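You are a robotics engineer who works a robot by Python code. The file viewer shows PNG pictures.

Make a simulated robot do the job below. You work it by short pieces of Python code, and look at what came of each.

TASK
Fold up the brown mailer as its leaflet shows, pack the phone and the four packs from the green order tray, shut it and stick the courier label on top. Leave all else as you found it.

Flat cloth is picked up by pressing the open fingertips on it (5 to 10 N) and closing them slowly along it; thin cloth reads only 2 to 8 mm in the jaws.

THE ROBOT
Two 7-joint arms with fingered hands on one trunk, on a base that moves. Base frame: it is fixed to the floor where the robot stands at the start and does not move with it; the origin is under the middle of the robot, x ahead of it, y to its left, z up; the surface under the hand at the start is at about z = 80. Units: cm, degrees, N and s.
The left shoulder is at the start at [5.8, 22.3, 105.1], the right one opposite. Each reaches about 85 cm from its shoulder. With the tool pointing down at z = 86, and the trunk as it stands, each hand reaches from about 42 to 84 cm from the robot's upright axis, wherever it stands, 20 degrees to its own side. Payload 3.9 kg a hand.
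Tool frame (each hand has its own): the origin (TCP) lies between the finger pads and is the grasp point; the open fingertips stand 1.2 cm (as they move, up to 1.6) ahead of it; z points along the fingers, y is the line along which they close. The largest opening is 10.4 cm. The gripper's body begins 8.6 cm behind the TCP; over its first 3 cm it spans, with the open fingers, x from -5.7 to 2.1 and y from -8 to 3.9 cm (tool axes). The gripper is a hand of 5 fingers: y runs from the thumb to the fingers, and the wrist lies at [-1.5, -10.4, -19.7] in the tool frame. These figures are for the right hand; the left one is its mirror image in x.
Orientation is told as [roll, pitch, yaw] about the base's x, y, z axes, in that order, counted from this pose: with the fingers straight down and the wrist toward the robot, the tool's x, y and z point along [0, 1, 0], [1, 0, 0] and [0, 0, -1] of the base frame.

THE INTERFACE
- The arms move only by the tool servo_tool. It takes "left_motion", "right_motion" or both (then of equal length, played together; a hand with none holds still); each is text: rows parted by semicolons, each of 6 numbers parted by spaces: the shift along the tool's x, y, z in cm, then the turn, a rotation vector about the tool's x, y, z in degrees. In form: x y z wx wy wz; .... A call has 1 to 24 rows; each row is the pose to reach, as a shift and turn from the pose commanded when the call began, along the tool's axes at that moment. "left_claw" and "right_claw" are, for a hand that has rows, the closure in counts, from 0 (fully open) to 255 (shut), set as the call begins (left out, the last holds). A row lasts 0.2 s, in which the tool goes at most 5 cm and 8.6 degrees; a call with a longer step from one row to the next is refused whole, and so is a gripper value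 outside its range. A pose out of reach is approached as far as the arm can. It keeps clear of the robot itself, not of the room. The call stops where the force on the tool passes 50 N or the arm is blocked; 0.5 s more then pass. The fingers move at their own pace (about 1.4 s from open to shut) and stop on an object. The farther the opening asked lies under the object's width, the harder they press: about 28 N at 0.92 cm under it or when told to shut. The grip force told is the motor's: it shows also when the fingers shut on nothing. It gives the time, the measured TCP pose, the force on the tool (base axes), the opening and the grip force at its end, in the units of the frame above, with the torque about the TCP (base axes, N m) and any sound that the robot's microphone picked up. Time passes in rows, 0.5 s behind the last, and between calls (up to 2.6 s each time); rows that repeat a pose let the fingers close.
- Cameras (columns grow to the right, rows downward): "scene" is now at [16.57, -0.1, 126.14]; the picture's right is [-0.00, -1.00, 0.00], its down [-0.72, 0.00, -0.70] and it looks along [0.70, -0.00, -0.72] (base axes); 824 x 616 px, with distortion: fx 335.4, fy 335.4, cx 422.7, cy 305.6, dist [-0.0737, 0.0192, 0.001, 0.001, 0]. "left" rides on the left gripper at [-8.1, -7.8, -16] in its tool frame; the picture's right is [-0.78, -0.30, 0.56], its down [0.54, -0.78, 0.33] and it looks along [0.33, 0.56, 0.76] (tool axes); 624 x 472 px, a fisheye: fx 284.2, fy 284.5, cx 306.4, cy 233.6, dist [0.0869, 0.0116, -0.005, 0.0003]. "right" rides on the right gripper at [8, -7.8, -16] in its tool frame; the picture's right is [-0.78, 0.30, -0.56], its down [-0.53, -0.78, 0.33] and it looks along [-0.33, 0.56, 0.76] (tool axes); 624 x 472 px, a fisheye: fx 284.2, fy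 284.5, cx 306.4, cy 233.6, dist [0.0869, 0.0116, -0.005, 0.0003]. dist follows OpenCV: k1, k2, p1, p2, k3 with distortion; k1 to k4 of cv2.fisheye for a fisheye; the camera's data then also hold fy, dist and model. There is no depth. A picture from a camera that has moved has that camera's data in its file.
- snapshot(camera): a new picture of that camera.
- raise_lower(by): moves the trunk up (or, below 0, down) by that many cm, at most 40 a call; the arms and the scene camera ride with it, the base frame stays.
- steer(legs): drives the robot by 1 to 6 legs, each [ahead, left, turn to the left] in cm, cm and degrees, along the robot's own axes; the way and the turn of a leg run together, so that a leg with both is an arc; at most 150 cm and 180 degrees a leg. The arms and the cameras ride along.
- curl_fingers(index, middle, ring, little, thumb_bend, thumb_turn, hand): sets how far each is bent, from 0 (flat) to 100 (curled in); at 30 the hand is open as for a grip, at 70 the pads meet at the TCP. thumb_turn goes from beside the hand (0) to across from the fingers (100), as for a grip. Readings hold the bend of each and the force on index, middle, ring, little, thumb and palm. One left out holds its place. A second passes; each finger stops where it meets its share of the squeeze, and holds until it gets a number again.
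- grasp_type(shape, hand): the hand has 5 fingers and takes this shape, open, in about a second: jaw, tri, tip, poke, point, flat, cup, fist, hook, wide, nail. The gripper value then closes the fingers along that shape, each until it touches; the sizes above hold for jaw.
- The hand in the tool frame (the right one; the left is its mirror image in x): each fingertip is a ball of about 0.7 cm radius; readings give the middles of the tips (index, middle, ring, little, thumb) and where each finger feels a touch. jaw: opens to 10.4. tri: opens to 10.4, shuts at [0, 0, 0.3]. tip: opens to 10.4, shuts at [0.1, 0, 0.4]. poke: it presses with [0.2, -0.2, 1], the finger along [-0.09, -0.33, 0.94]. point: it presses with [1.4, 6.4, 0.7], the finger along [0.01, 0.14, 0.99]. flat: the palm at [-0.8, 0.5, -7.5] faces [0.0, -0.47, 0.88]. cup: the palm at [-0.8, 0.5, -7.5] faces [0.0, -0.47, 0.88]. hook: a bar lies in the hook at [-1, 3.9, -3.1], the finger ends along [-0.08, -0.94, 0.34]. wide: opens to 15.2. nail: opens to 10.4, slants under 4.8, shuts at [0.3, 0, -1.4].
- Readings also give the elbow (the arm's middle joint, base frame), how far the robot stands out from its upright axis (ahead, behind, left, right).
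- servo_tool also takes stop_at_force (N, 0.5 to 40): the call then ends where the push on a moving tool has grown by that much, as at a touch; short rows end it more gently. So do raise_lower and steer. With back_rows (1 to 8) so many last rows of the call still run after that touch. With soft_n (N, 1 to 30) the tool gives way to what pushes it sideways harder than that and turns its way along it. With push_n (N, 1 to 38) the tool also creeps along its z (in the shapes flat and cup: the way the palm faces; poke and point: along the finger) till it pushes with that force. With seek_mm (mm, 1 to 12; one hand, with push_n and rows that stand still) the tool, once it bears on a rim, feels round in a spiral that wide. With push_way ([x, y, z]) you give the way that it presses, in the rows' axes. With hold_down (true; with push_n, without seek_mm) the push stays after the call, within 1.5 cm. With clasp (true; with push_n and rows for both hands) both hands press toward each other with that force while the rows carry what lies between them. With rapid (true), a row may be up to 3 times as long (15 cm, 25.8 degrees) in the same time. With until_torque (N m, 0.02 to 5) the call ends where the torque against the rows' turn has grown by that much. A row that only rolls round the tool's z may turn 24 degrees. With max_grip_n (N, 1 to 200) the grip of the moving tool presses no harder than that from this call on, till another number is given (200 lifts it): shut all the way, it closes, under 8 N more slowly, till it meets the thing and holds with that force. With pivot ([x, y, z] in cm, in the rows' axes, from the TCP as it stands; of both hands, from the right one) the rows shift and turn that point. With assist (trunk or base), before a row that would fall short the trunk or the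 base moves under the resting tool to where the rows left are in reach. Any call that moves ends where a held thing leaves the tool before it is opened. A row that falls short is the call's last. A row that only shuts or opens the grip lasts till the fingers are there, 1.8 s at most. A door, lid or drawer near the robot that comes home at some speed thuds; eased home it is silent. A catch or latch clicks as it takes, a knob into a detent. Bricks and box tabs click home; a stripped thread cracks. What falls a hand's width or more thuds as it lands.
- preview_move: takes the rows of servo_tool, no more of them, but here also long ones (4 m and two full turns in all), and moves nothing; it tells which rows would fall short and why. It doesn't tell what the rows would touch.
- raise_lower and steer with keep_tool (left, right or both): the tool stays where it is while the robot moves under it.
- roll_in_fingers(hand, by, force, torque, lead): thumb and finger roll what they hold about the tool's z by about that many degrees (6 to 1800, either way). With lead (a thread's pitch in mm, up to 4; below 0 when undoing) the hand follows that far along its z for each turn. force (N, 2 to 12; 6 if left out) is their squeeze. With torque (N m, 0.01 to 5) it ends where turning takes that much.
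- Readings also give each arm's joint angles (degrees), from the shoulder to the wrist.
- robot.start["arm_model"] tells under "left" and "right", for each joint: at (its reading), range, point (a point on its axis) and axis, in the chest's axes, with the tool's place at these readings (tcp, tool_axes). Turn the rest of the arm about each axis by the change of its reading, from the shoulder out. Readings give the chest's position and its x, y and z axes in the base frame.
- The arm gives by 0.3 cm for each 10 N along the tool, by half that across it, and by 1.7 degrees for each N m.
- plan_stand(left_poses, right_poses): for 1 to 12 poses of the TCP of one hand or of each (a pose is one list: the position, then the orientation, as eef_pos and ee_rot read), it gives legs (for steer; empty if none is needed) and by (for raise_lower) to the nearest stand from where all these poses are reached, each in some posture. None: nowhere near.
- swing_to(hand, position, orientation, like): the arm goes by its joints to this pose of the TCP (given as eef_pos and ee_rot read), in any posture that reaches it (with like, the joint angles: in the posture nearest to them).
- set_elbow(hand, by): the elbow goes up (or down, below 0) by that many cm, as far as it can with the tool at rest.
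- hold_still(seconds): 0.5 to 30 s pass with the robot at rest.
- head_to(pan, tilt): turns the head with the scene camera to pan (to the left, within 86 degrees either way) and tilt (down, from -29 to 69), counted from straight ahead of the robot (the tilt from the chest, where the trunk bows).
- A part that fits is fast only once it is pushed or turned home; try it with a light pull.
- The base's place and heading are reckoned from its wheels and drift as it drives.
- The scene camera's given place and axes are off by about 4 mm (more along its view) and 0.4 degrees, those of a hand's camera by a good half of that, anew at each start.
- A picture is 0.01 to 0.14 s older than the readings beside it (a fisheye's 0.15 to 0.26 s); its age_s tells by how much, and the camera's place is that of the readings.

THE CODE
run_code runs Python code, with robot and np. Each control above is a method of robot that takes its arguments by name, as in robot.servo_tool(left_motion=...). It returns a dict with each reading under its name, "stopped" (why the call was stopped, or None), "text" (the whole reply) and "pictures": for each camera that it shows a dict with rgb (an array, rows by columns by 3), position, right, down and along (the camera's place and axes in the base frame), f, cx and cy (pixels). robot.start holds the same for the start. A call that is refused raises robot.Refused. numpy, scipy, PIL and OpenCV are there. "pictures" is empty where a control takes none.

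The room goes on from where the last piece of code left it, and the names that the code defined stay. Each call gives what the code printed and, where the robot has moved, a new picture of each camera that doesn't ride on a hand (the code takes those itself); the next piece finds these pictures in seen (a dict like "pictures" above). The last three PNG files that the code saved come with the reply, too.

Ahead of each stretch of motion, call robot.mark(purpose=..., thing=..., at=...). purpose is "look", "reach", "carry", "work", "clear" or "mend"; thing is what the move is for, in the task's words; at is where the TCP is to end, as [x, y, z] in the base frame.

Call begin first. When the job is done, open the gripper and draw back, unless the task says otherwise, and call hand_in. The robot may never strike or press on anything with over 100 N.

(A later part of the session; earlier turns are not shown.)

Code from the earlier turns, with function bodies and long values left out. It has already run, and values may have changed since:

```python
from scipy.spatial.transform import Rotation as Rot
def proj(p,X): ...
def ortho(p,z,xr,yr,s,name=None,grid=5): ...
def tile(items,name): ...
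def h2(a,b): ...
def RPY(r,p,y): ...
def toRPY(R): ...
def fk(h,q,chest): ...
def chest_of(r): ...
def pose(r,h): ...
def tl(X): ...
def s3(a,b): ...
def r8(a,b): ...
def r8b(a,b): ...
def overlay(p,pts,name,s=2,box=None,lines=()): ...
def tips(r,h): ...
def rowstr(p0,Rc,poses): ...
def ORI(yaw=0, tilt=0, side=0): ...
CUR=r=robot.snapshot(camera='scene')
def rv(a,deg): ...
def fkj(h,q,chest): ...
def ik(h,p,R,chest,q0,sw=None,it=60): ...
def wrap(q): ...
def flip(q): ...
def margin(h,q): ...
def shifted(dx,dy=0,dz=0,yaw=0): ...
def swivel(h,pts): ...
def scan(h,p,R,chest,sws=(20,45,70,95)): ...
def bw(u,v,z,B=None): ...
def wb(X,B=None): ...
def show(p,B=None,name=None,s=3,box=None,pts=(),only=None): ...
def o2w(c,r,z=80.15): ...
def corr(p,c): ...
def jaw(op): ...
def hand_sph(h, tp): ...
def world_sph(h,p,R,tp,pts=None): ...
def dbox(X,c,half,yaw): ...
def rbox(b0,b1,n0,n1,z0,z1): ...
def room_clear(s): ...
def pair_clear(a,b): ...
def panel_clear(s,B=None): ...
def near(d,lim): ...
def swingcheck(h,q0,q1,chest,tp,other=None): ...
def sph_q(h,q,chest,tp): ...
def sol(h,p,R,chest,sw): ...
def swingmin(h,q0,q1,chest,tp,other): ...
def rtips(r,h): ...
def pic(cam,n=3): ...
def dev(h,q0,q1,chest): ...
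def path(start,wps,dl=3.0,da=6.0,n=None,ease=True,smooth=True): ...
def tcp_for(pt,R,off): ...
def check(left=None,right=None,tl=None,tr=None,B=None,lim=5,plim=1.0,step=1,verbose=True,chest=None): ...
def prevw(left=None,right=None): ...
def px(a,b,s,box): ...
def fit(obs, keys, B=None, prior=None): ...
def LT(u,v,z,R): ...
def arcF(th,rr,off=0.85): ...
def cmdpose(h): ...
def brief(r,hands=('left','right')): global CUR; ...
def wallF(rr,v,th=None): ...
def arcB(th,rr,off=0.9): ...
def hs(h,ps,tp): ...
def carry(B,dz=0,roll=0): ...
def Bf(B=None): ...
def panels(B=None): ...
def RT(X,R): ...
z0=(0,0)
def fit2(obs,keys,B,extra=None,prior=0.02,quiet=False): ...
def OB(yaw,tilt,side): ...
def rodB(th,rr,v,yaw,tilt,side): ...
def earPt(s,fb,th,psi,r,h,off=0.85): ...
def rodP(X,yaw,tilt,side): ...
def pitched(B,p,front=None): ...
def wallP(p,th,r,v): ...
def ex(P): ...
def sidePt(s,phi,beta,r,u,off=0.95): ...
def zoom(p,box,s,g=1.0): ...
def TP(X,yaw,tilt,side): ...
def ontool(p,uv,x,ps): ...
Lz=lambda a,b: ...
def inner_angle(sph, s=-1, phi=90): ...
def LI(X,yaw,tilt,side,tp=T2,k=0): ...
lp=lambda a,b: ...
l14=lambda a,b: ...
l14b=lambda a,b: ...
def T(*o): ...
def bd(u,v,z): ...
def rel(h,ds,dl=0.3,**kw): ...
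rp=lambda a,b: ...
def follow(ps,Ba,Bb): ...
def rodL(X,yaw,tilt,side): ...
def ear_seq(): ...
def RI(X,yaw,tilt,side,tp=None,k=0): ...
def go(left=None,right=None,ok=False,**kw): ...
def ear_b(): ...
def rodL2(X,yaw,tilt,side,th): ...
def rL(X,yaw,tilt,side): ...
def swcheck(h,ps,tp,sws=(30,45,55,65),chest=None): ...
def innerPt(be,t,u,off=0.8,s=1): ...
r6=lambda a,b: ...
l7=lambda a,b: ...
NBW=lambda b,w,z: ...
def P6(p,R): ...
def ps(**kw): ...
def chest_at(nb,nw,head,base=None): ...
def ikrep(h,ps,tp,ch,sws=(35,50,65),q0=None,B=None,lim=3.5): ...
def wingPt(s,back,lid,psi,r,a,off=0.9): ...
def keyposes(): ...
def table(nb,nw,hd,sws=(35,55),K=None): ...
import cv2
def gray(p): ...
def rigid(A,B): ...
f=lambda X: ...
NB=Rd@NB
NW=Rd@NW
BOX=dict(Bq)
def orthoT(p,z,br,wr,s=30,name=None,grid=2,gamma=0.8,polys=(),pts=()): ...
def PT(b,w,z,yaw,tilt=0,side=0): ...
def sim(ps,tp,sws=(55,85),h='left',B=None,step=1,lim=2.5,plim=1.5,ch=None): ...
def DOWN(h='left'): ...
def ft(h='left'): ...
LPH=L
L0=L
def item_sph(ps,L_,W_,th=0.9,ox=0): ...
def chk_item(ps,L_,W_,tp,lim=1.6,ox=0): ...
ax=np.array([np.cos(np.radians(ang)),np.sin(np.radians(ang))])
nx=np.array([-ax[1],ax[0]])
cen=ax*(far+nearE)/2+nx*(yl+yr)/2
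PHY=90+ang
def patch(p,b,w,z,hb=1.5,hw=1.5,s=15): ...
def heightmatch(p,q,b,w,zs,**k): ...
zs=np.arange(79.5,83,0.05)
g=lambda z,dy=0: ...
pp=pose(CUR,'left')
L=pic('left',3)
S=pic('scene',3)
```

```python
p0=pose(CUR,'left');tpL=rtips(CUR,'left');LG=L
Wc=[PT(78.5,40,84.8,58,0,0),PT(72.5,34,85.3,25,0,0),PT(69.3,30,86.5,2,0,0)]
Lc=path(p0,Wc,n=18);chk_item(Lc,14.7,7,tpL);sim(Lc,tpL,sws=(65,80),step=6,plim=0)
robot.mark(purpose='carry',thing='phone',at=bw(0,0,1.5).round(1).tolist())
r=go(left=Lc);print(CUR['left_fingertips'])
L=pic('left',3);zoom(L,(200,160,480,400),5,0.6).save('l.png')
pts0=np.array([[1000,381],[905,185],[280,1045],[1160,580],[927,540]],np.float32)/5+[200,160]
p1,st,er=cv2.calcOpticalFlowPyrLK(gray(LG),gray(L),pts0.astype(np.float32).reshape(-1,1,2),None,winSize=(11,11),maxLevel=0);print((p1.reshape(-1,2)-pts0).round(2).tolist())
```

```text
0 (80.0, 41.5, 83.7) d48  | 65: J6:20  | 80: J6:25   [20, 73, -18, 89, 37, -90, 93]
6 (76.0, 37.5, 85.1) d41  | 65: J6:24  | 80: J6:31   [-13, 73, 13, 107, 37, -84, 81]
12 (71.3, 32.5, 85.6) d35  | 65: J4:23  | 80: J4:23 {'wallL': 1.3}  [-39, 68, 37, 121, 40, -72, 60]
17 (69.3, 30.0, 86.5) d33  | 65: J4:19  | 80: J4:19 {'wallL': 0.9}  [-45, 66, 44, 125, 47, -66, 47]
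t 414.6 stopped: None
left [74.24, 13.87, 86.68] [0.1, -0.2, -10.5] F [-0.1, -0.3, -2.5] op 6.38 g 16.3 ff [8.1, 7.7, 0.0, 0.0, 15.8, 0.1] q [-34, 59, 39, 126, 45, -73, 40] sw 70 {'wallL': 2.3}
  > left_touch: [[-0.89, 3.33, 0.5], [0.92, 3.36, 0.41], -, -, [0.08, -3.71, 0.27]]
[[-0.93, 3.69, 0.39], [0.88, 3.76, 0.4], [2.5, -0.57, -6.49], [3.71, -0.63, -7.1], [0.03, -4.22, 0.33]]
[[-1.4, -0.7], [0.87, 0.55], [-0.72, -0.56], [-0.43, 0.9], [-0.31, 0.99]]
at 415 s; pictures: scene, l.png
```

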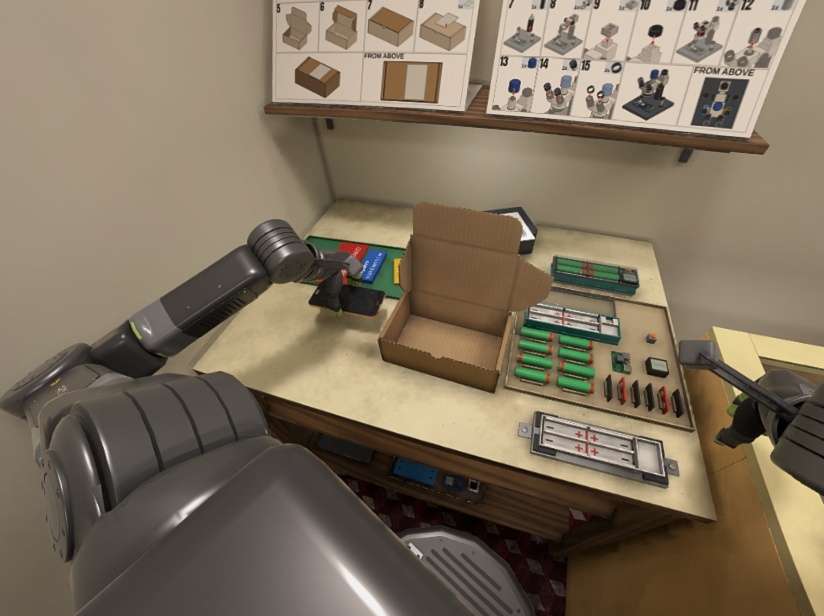

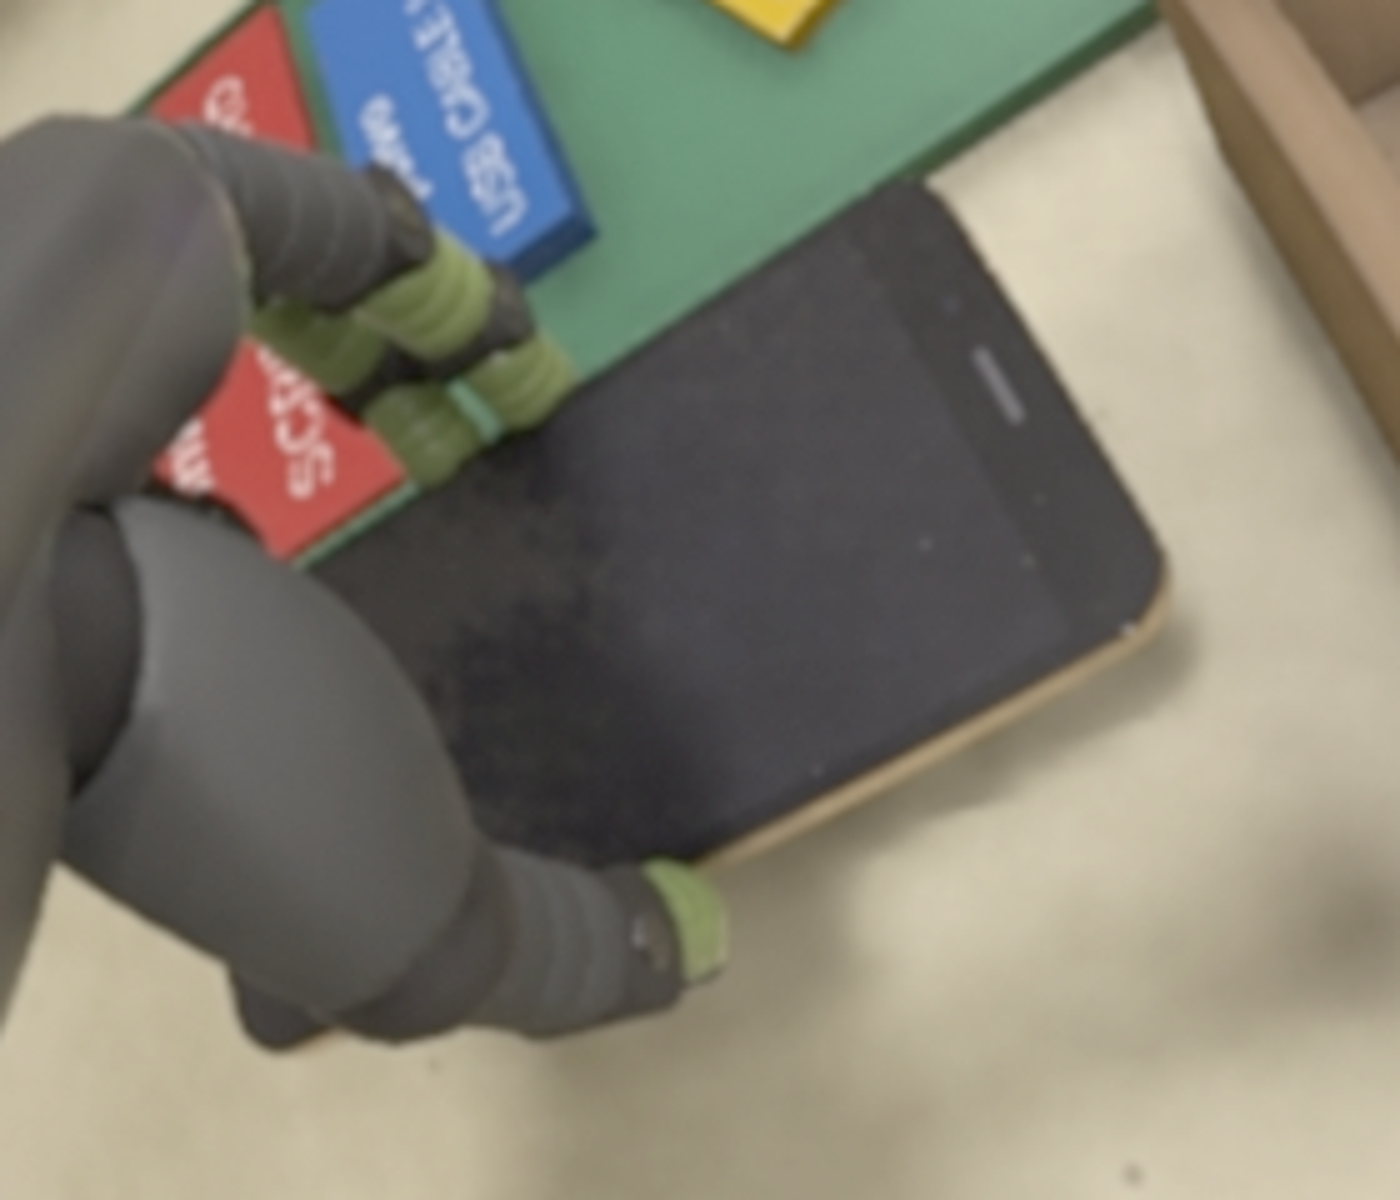

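```python
r=robot.steer(legs=[[-4.7,-2.0,0]]);brief(r);print(CUR['left_fingertips'])
x_,y_,h_=CUR['robot x, y, heading'];print(f(np.array([x_,y_,0])),h_,'shoulder',f(fkj('left',np.array(CUR['left_joint angles']),chest_of(CUR))[2][1]))
L=pic('left',3);S=pic('scene',3);show(S,BOX,'s.png',6,(350,180,560,390));show(L,BOX,'l.png',2)
p0=pose(CUR,'left')
Wc=[TP((-3.6,19.5,9.0),0,-2,0),TP((-5.6,15,9.7),0,-2,0),TP((-5.6,6,9.7),0,-2,0),TP((-3.5,1.2,9.7),0,-1,0),TP((0,0,9.3),0,1,0)]
Lc=path(p0,Wc,n=20);chk_item(Lc,14.7,7,tpL,lim=2.2);sim(Lc,tpL,sws=(60,75),step=3,plim=0)
print(robot.preview_move(left_motion=rowstr(*cmdpose('left'),Lc))['text'])
```

```text
t 416.0 stopped: None
left [69.01, 15.18, 86.83] [0.1, -0.4, -10.4] F [0.0, -0.5, -1.2] op 6.38 g 15.7 ff [8.1, 7.6, 0.0, 0.0, 15.8, 0.0] q [-34, 59, 39, 126, 45, -73, 40] sw 70 {'wallL': 2.5}
right [40.96, -41.05, 95.22] [-0.5, -7.3, -48.0] F [-0.3, -0.4, 0.3] op 2.63 g 0.0 ff [0.1, 0.1, 0.0, 0.0, 0.0, 0.0] q [92, 40, -90, 130, 45, -99, 99] sw 90 {}
  > left_touch: [[-0.84, 3.25, 0.42], [0.88, 3.33, 0.39], -, -, [0.11, -3.66, 0.26]]
[[-0.93, 3.69, 0.39], [0.88, 3.76, 0.4], [2.5, -0.57, -6.49], [3.71, -0.63, -7.1], [0.03, -4.22, 0.33]]
(14.18, -1.72, 0.0) -35.4 shoulder (24.73, 17.66, 114.42)
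1 [-3.6 20.4  8.4] item {'sL': (2.0, 26), 'pL': (2.0, 26)} hand {}
2 [-3.6 19.7  8.9] item {'front': (1.9, 67), 'efL': (2.0, 69), 'sL': (1.6, 27), 'pL': (1.6, 27)} hand {}
3 [-3.7 18.9  9.2] item {'front': (1.4, 67), 'efL': (1.6, 70), 'sL': (1.0, 27), 'pL': (1.0, 27), 'iL': (1.5, 27)} hand {}
4 [-4.3 17.8  9.4] item {'front': (1.2, 67), 'efL': (1.4, 70), 'sL': (1.0, 27), 'pL': (0.9, 27), 'iL': (1.0, 27)} hand {}
5 [-5.  16.5  9.6] item {'front': (1.3, 68), 'efL': (2.0, 29), 'sL': (1.2, 29), 'pL': (1.1, 29), 'iL': (1.1, 29)} hand {}
6 [-5.6 15.1  9.7] item {'front': (1.4, 68), 'efL': (1.8, 31), 'sL': (1.3, 31), 'pL': (1.2, 31), 'iL': (1.2, 31)} hand {}
7 [-5.8 13.5  9.7] item {'front': (1.4, 69), 'efL': (1.8, 35), 'sL': (1.2, 35), 'pL': (1.2, 33), 'iL': (1.2, 33)} hand {'sL': (1.9, 0), 'pL': (1.9, 0)}
8 [-6.  11.8  9.7] item {'front': (1.4, 69), 'efL': (1.6, 37), 'sL': (1.2, 37), 'pL': (1.2, 37), 'iL': (1.3, 37)} hand {'efL': (1.8, 0), 'sL': (1.2, 0), 'pL': (1.2, 0), 'iL': (1.4, 0)}
9 [-6.1 10.   9.7] item {'front': (1.4, 69), 'efL': (1.7, 39), 'sL': (1.3, 41), 'pL': (1.2, 39), 'iL': (1.2, 39)} hand {'efL': (1.8, 7), 'sL': (1.3, 7), 'pL': (1.3, 7), 'iL': (1.4, 0)}
10 [-6.   8.2  9.7] item {'front': (1.4, 69), 'efL': (1.6, 43), 'sL': (1.2, 43), 'pL': (1.2, 43), 'iL': (1.3, 41)} hand {'wingL': (1.8, 10), 'efL': (2.1, 7), 'sL': (1.9, 7), 'pL': (1.5, 7), 'iL': (1.5, 7)}
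11 [-5.7  6.5  9.7] item {'front': (1.5, 69), 'efL': (1.7, 45), 'sL': (1.3, 45), 'pL': (1.2, 45), 'iL': (1.2, 45)} hand {}
12 [-5.3  5.   9.7] item {'front': (1.4, 68), 'efL': (2.0, 47), 'sL': (1.2, 49), 'pL': (1.2, 47), 'iL': (1.2, 47)} hand {}
13 [-4.7  3.5  9.7] item {'front': (1.5, 68), 'efL': (1.7, 77), 'sL': (1.2, 51), 'pL': (1.2, 51), 'iL': (1.3, 49)} hand {}
14 [-4.1  2.2  9.7] item {'front': (1.4, 74), 'efL': (1.9, 77), 'sL': (1.7, 51), 'pL': (1.3, 51), 'iL': (1.3, 51)} hand {}
15 [-3.5  1.3  9.7] item {'front': (1.5, 67), 'pL': (1.9, 51), 'iL': (1.9, 51)} hand {'front': (1.9, 28)}
16 [-2.9  0.7  9.7] item {'front': (1.3, 28)} hand {'front': (1.6, 28)}
17 [-2.   0.3  9.6] item {'front': (1.5, 26)} hand {'front': (1.4, 28)}
18 [-1.   0.1  9.4] item {'front': (2.1, 28)} hand {'front': (1.5, 28)}
19 [0.  0.  9.3] item {'wingL': (2.1, 25)} hand {'front': (2.1, 28), 'lid': (1.9, 9)}
0 (64.0, 29.5, 87.6) d33  | 60: J4:19  | 75: J4:19 {'wallL': 1.6}  [-39, 64, 42, 125, 48, -70, 42]
3 (63.8, 27.4, 89.2) d32  | 60: J4:18  | 75: J4:18 {'wallL': 1.6}  [-36, 67, 41, 126, 53, -73, 41]
6 (61.7, 23.7, 89.7) d29  | 60: J4:11  | 75: J4:11 {'wallL': 1.9}  [-31, 69, 35, 133, 50, -78, 49]
9 (61.0, 18.6, 89.7) d27  | 60: J4:7  | 75: J4:7   [-9, 72, 11, 137, 46, -84, 60]
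12 (61.5, 13.6, 89.7) d28  | 60: J4:8  | 75: J4:8   [24, 71, -24, 136, 43, -89, 68]
15 (63.0, 9.8, 89.7) d29  | 60: J4:12  | 75: J4:12   [44, 66, -45, 132, 41, -91, 73]
18 (65.5, 8.5, 89.4) d32  | 60: J4:16  | 75: J4:16   [49, 64, -50, 128, 39, -89, 72]
19 (66.5, 8.3, 89.3) d32  | 60: J4:18  | 75: J4:18   [50, 63, -51, 126, 38, -88, 72]
every row is in reach
left fingertips at the last pose, as now bent (base frame): [[70.1, -8.6, 88.8], [70.6, -6.9, 88.8], [66.8, -4.2, 95.6], [67.1, -3.0, 96.2], [62.7, -5.5, 88.7]]
at 416 s; pictures: scene, s.png, l.png
```

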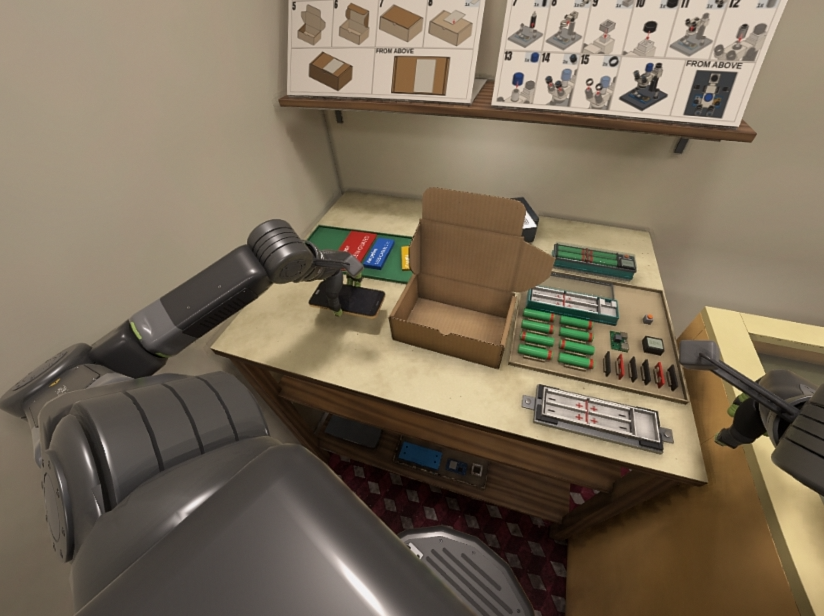

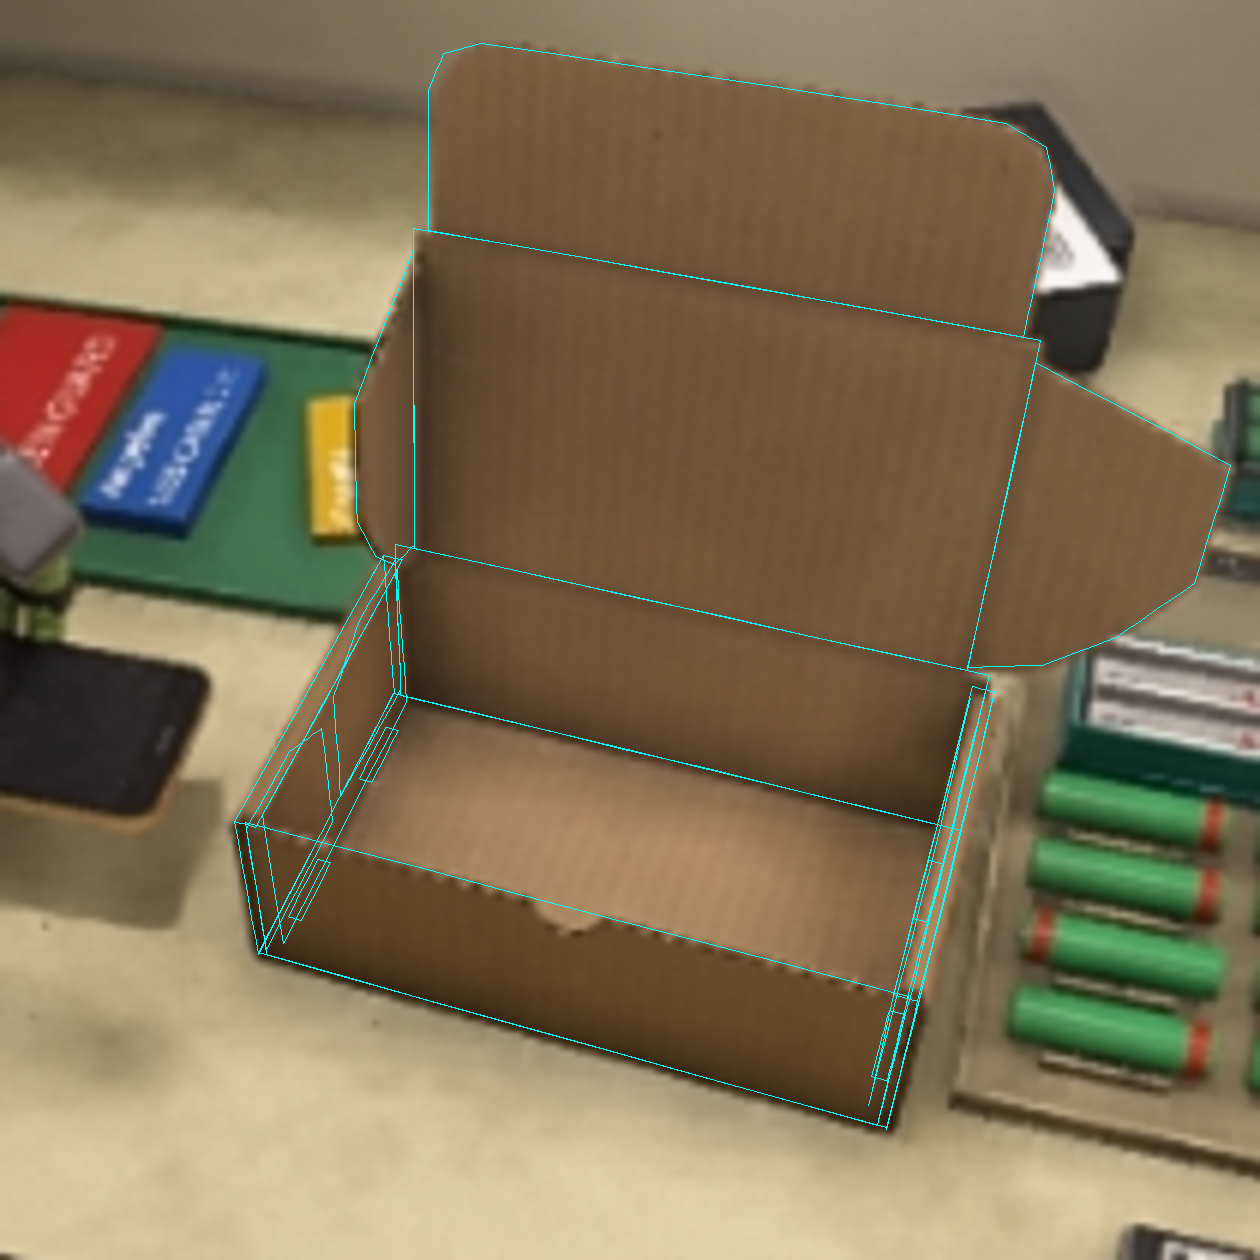

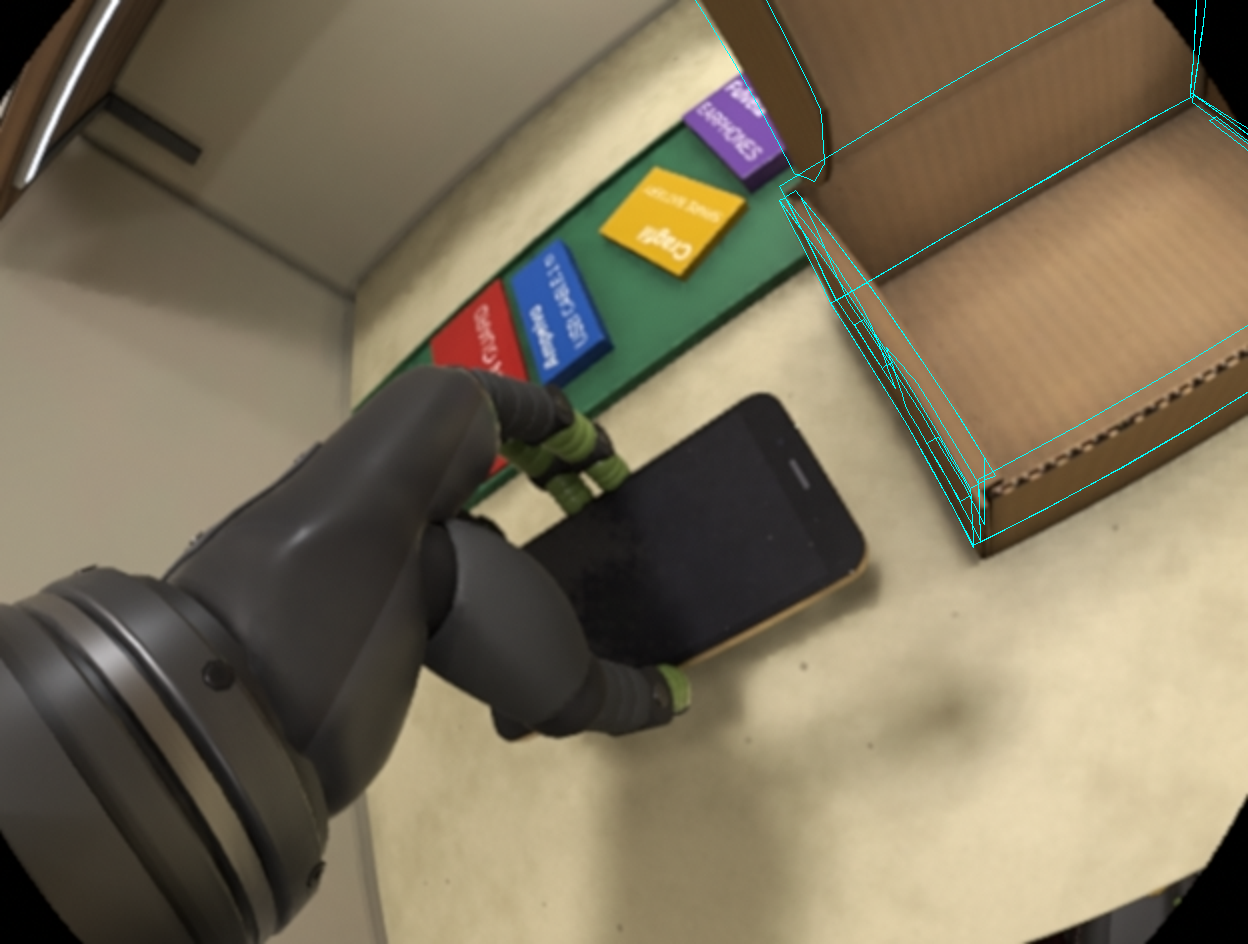

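```python
b5=(350,180)
obs=[(L,px(982,558,2,z0),'base',3),(L,px(992,494,2,z0),'front',2),(L,px(838,312,2,z0),'base',2),(L,px(783,190,2,z0),'back',2),(L,px(826,110,2,z0),'wingL',3),(S,px(262,957,6,b5),'base',3),(S,px(889,1133,6,b5),'base',0),(S,px(920,1005,6,b5),'front',3),(S,px(415,232,6,b5),'lid',2),(S,px(1040,341,6,b5),'lid',3)]
BOX=fit2(obs,['x','y','yaw','back','lid','front'],BOX)
Wc=[TP((-3.6,19.8,9.3),0,-2,0),TP((-5.6,15,10),0,-2,0),TP((-5.6,6,10),0,-2,0),TP((-3.5,1.2,10),0,-1,0),TP((0,0,9.3),-0.3,0,0)]
Lc=path(p0,Wc,n=22)
r=go(left=Lc);print(np.round(wb(pose(CUR,'left')[0]),2),CUR['left_fingertips'])
L=pic('left',3);S=pic('scene',3);show(S,BOX,'s.png',5,(330,150,580,390));show(L,BOX,'l.png',2)
```

```text
{'x': 66.22, 'y': -6.56, 'yaw': -15.35, 'back': 84.28, 'lid': -2.08, 'front': 90.7} res [[0.5, -0.4], [0.2, -0.2], [-0.8, -0.5], [-0.1, 0.1], [-0.1, 0.0], [-1.0, 1.5], [-0.1, 0.9], [-1.6, 0.2], [-0.4, -0.2], [0.2, -0.1]]
t 421.5 stopped: None
left [66.2, -6.6, 89.21] [-0.3, 0.1, -15.8] F [-0.1, 0.7, -2.1] op 6.29 g 15.6 ff [8.6, 7.7, 0.1, 0.0, 16.4, 0.0] q [-48, 126, 30, 126, 48, -58, 105] sw 122 {}
  > left_touch: [[-0.95, 3.32, 0.37], [0.9, 3.3, 0.43], -, -, [0.01, -3.67, 0.28]]
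[-0.01 -0.04  9.21] [[-0.95, 3.77, 0.46], [0.88, 3.76, 0.4], [2.5, -0.57, -6.49], [3.71, -0.63, -7.1], [0.05, -4.2, 0.28]]
at 422 s; pictures: scene, s.png, l.png
```

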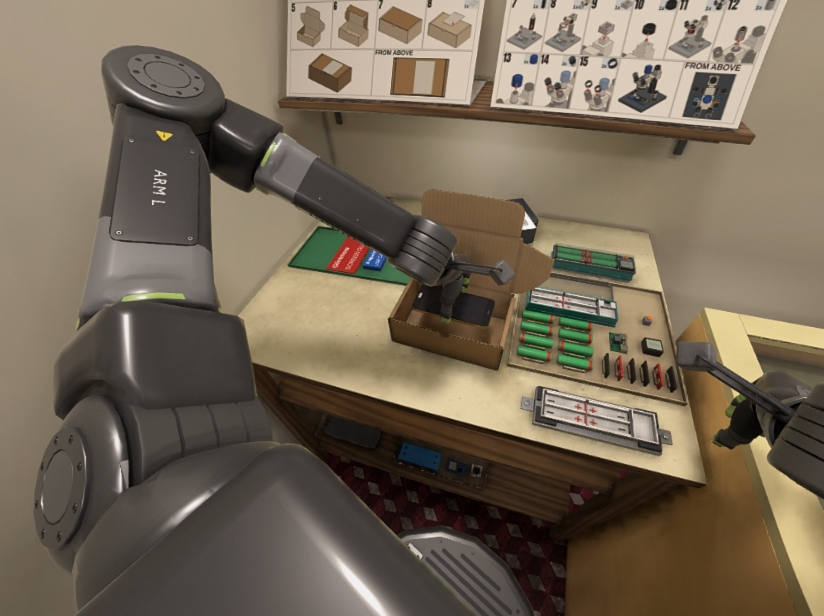

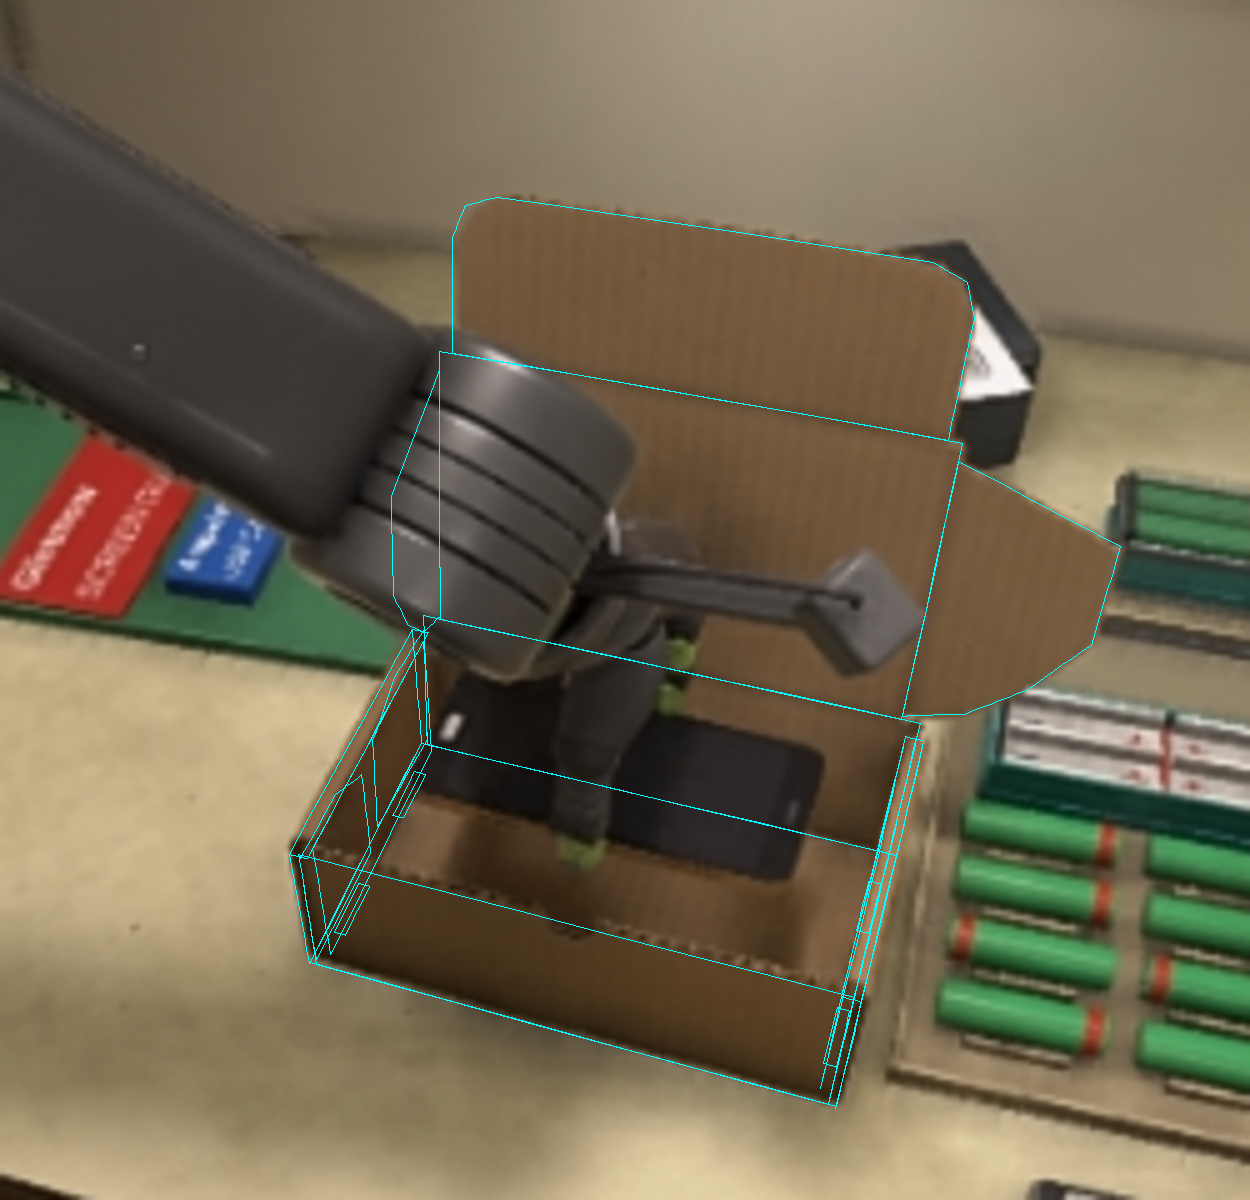

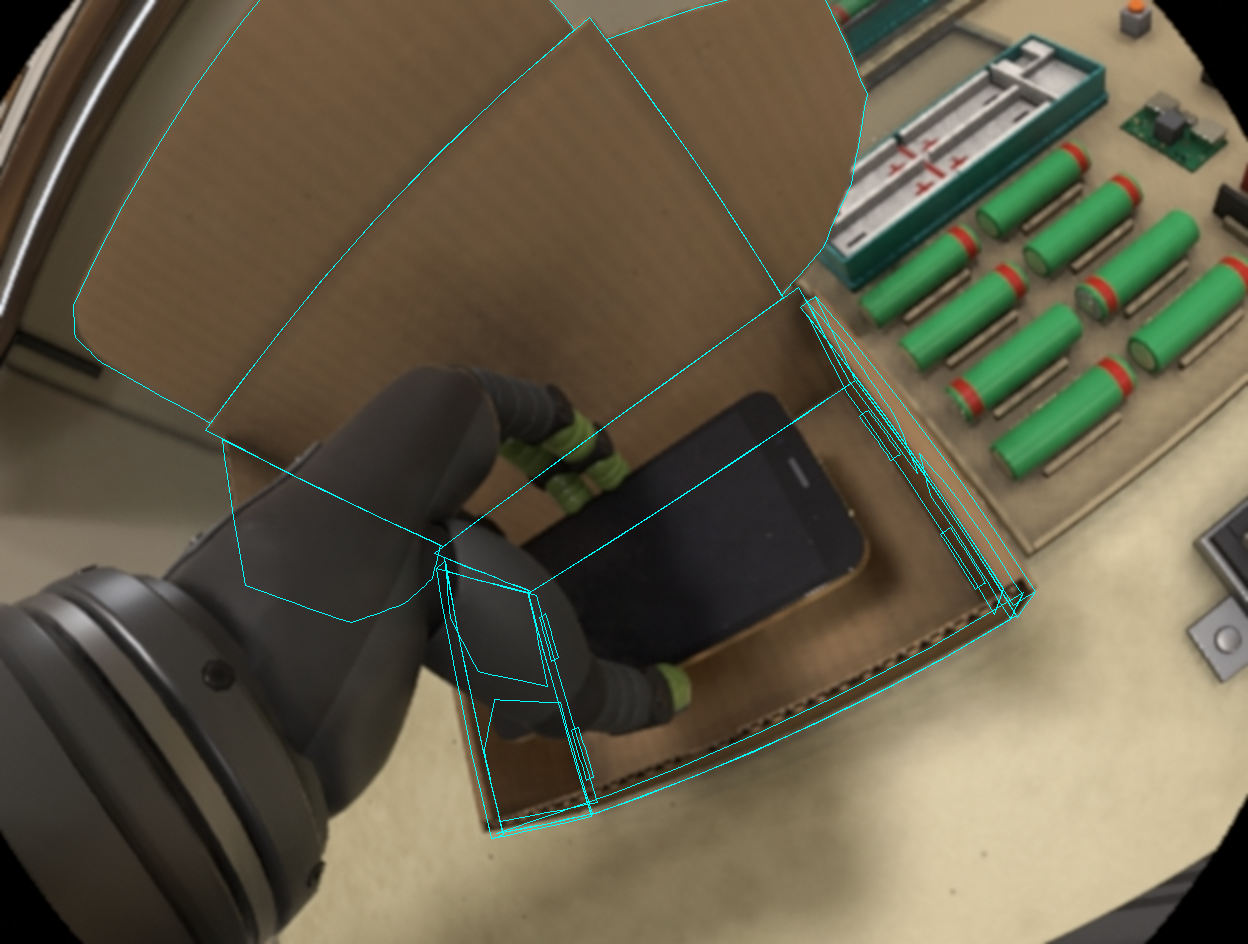

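```python
p0=pose(CUR,'left')
r=go(left=path(p0,[TP((0.2,0,3.2),-0.3,0.5,0)],dl=1.6))
r=go(left=path(pose(CUR,'left'),[TP((0.2,0,0.8),-0.3,0.8,0)],n=8,ease=False),stop_at_force=3.0);print(np.round(wb(pose(CUR,'left')[0]),2))
pp=pose(CUR,'left');assert wb(pp[0])[2]<1.8
robot.mark(purpose='clear',thing='phone',at=bw(0,0,10).round(1).tolist())
r=go(left=[(pp[0]+[0,0,0.1],pp[1])]*3,keep=True,prev=False,left_claw=76,ok=True)
L=pic('left',3);show(L,BOX,'l.png',2,only=['base'])
```

```text
t 423.0 stopped: None
left [66.59, -6.63, 82.96] [0.0, -0.4, -15.4] F [0.2, -0.5, -1.0] op 6.25 g 15.6 ff [8.6, 7.8, 0.0, 0.0, 16.4, 0.0] q [-58, 130, 28, 123, 37, -55, 116] sw 128 {'table': 1.8}
  > left_touch: [[-0.89, 3.39, 0.38], [0.9, 3.27, 0.38], -, -, [0.0, -3.68, 0.35]]
t 425.1 stopped: stopped in row 8 (left hand): the force on the tool changed by as much as was asked; the commanded pose now lies on the row's line, as far along as the tool got
left [66.33, -6.63, 81.4] [0.2, -0.6, -15.5] F [-0.4, 0.3, -1.5] op 6.21 g 16.2 ff [8.3, 7.6, 0.0, 0.0, 16.0, 0.0] q [-62, 131, 29, 122, 34, -56, 118] sw 129 {'table': 0.3}
  > left_touch: [[-0.92, 3.29, 0.4], [0.88, 3.3, 0.39], -, -, [0.15, -3.7, 0.32]]
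[ 0.12 -0.04  1.4 ]
t 426.9 stopped: None
left [66.35, -6.63, 81.66] [0.2, -0.7, -15.5] F [0.15, -0.11, -0.14] op 7.11 g 0.0 ff [0.1, 0.0, 0.0, 0.0, 0.2, 0.0] q [-62, 131, 29, 122, 34, -56, 118] sw 129 {'table': 0.5}
at 427 s; pictures: scene, l.png
```

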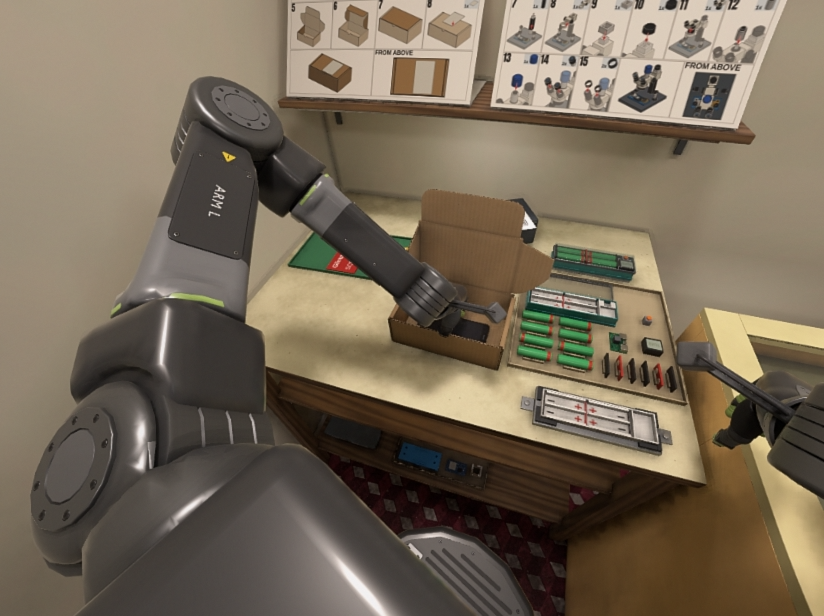

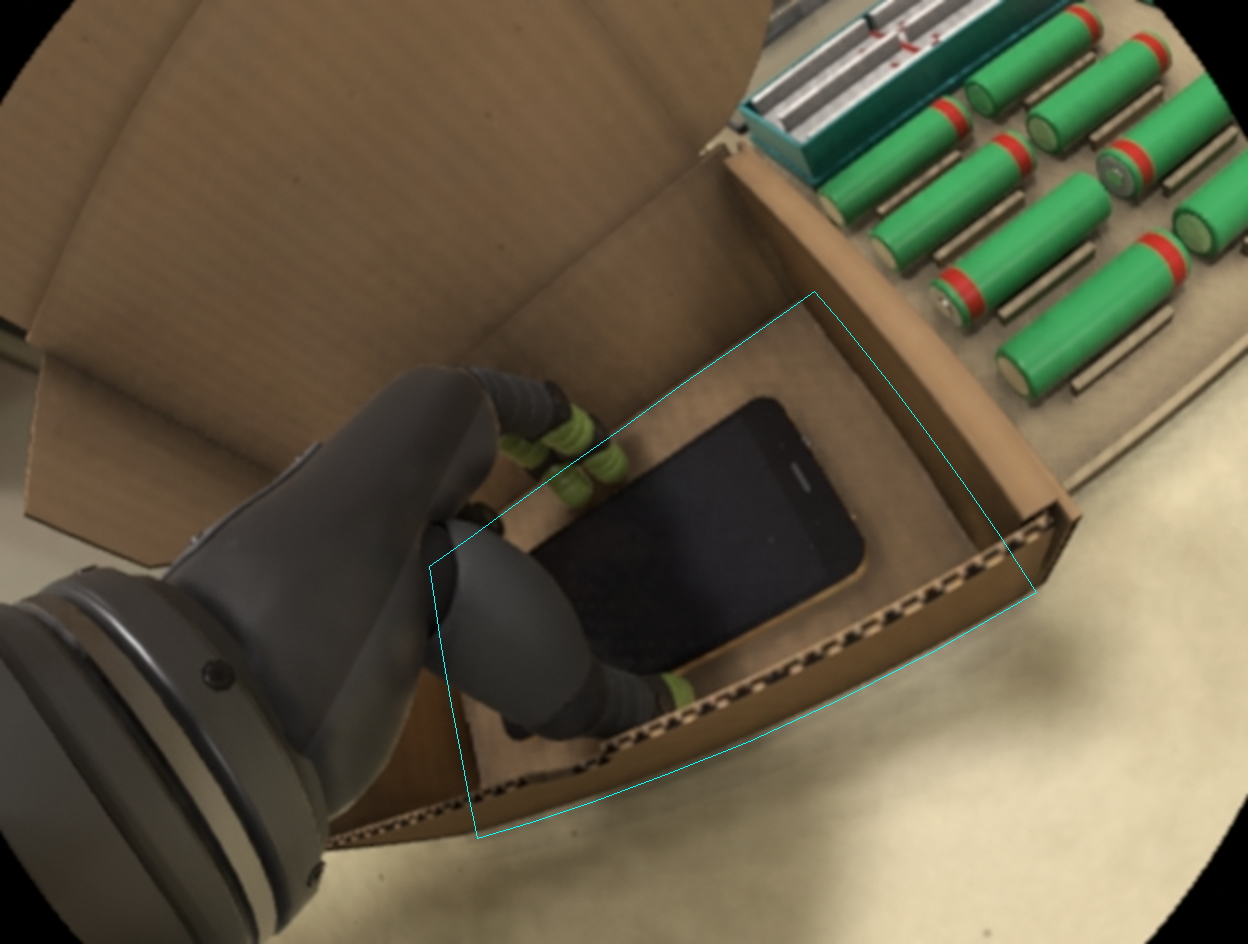

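```python
p0=pose(CUR,'left');tpL=rtips(CUR,'left')
Wo=[TP((0.1,0,7.5),-0.3,0,0),TP((-1.5,0.8,9.9),0,0,0),TP((-5.4,6,9.8),0,-2,0),TP((-5.4,13,9.8),0,-2,0),PT(64,28,89.3,12,0,0)]
Wr=[PT(72,34.5,87,52,0,0),PT(78.3,39.2,84.4,92,0,0)]
La=path(p0,Wo,n=16,ease=False);Lb=path(Wo[-1],Wr,n=12,ease=False)
chk=lambda ps,tp,lim=1.3:[print(i,np.round(wb(p_[0]),1),d) for i,p_ in enumerate(ps) for d in [near(panel_clear(hs('left',p_,tp),BOX),lim)] if d]
chk(La+Lb,tpL)
print(robot.preview_move(left_motion=rowstr(*cmdpose('left'),Wo+Wr))['text'])
Lall=path(p0,Wo+Wr,n=24,ease=False,dl=3.2,da=8);chk(Lall,tpL)
print(max(np.linalg.norm(a[0]-b[0]) for a,b in zip(Lall,Lall[1:])),max(Rot.from_matrix(a[1].T@b[1]).magnitude()*57.3 for a,b in zip(Lall,Lall[1:])))
print(robot.preview_move(left_motion=rowstr(*cmdpose('left'),Lall))['text'])
```

```text
0 [ 0.1 -0.   3.7] {'front': (0.9, 31), 'back': (1.0, 9), 'lid': (1.2, 10)}
1 [ 0.1 -0.   5.5] {'front': (0.9, 30), 'back': (1.2, 9), 'lid': (1.2, 9)}
2 [ 0.1 -0.   7.3] {'front': (1.1, 28)}
3 [-0.6  0.3  9.1] {'front': (1.2, 28)}
every row is in reach
left fingertips at the last pose, as now bent (base frame): [[86.9, 24.9, 84.0], [85.1, 25.2, 84.0], [82.6, 20.6, 90.0], [81.4, 20.7, 90.7], [84.3, 16.4, 84.1]]
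0 [ 0.1 -0.   4.4] {'front': (0.9, 31), 'back': (1.1, 9), 'lid': (1.2, 10)}
1 [ 0.1 -0.   6.9] {'front': (1.0, 29)}
2.7588976830887457 6.401148968916582
every row is in reach
left fingertips at the last pose, as now bent (base frame): [[86.9, 24.9, 84.0], [85.1, 25.2, 84.0], [82.6, 20.6, 90.0], [81.4, 20.7, 90.7], [84.3, 16.4, 84.1]]
at 427 s; pictures: scene
```

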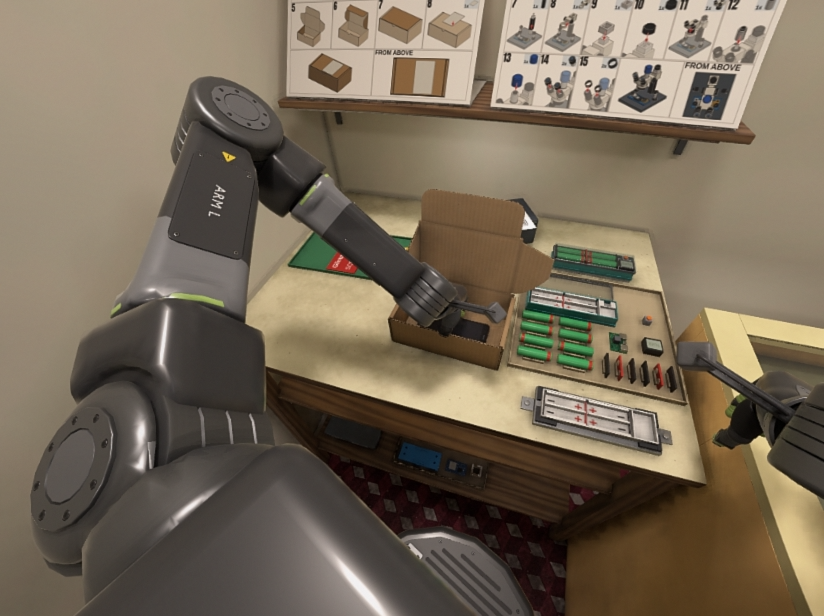

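```python
r=go(left=path(p0,[TP((0.1,0,7.5),-0.3,0,0),TP((-1.0,0.5,9.9),0,0,0)],n=5,ease=False))
robot.mark(purpose='reach',thing='red screen guard pack',at=NBW(78.4,39.2,81.4).round(1).tolist())
r=go(left=path(pose(CUR,'left'),[TP((-5.8,6,9.9),0,-2,0),TP((-5.8,13,9.9),0,-2,0)]+Wo[4:]+Wr,n=24,dl=3.2,da=8),left_claw=52);ft();print(CUR['left_fingertips'])
L=pic('left',4);S=pic('scene',3);orthoT(L,80.8,(72,96),(26,50),40,'o.png',gamma=0.7,pts=list(tips(CUR,'left')[[0,1,4]])+[pose(CUR,'left')[0]]);show(S,BOX,'s.png',5,(280,170,580,390),only=['base'])
```

```text
t 428.4 stopped: None
left [65.35, -5.7, 89.88] [-0.2, -0.2, -15.6] F [0.1, 0.4, 0.4] op 7.14 g 0.1 ff [0.0, 0.0, 0.0, 0.0, 0.1, 0.1] q [-44, 126, 26, 129, 48, -57, 107] sw 124 {}
t 433.7 stopped: None
left [85.04, 20.81, 84.55] [-0.2, -0.1, 79.1] F [0.1, 0.8, 0.3] op 8.1 g 0.0 ff [0.1, 0.0, 0.2, 0.0, 0.0, 0.0] q [43, 54, -23, 69, 20, -109, 101] sw 57 {}
[(79.09, 43.94, 84.14), (77.4, 43.87, 84.24), (75.84, 38.35, 90.16), (74.67, 38.14, 90.65), (78.46, 34.21, 84.28)]
[[-0.9, 4.79, 0.42], [0.79, 4.78, 0.32], [2.51, -0.68, -5.62], [3.68, -0.85, -6.11], [0.05, -4.91, 0.26]]
at 434 s; pictures: scene, o.png, s.png
```

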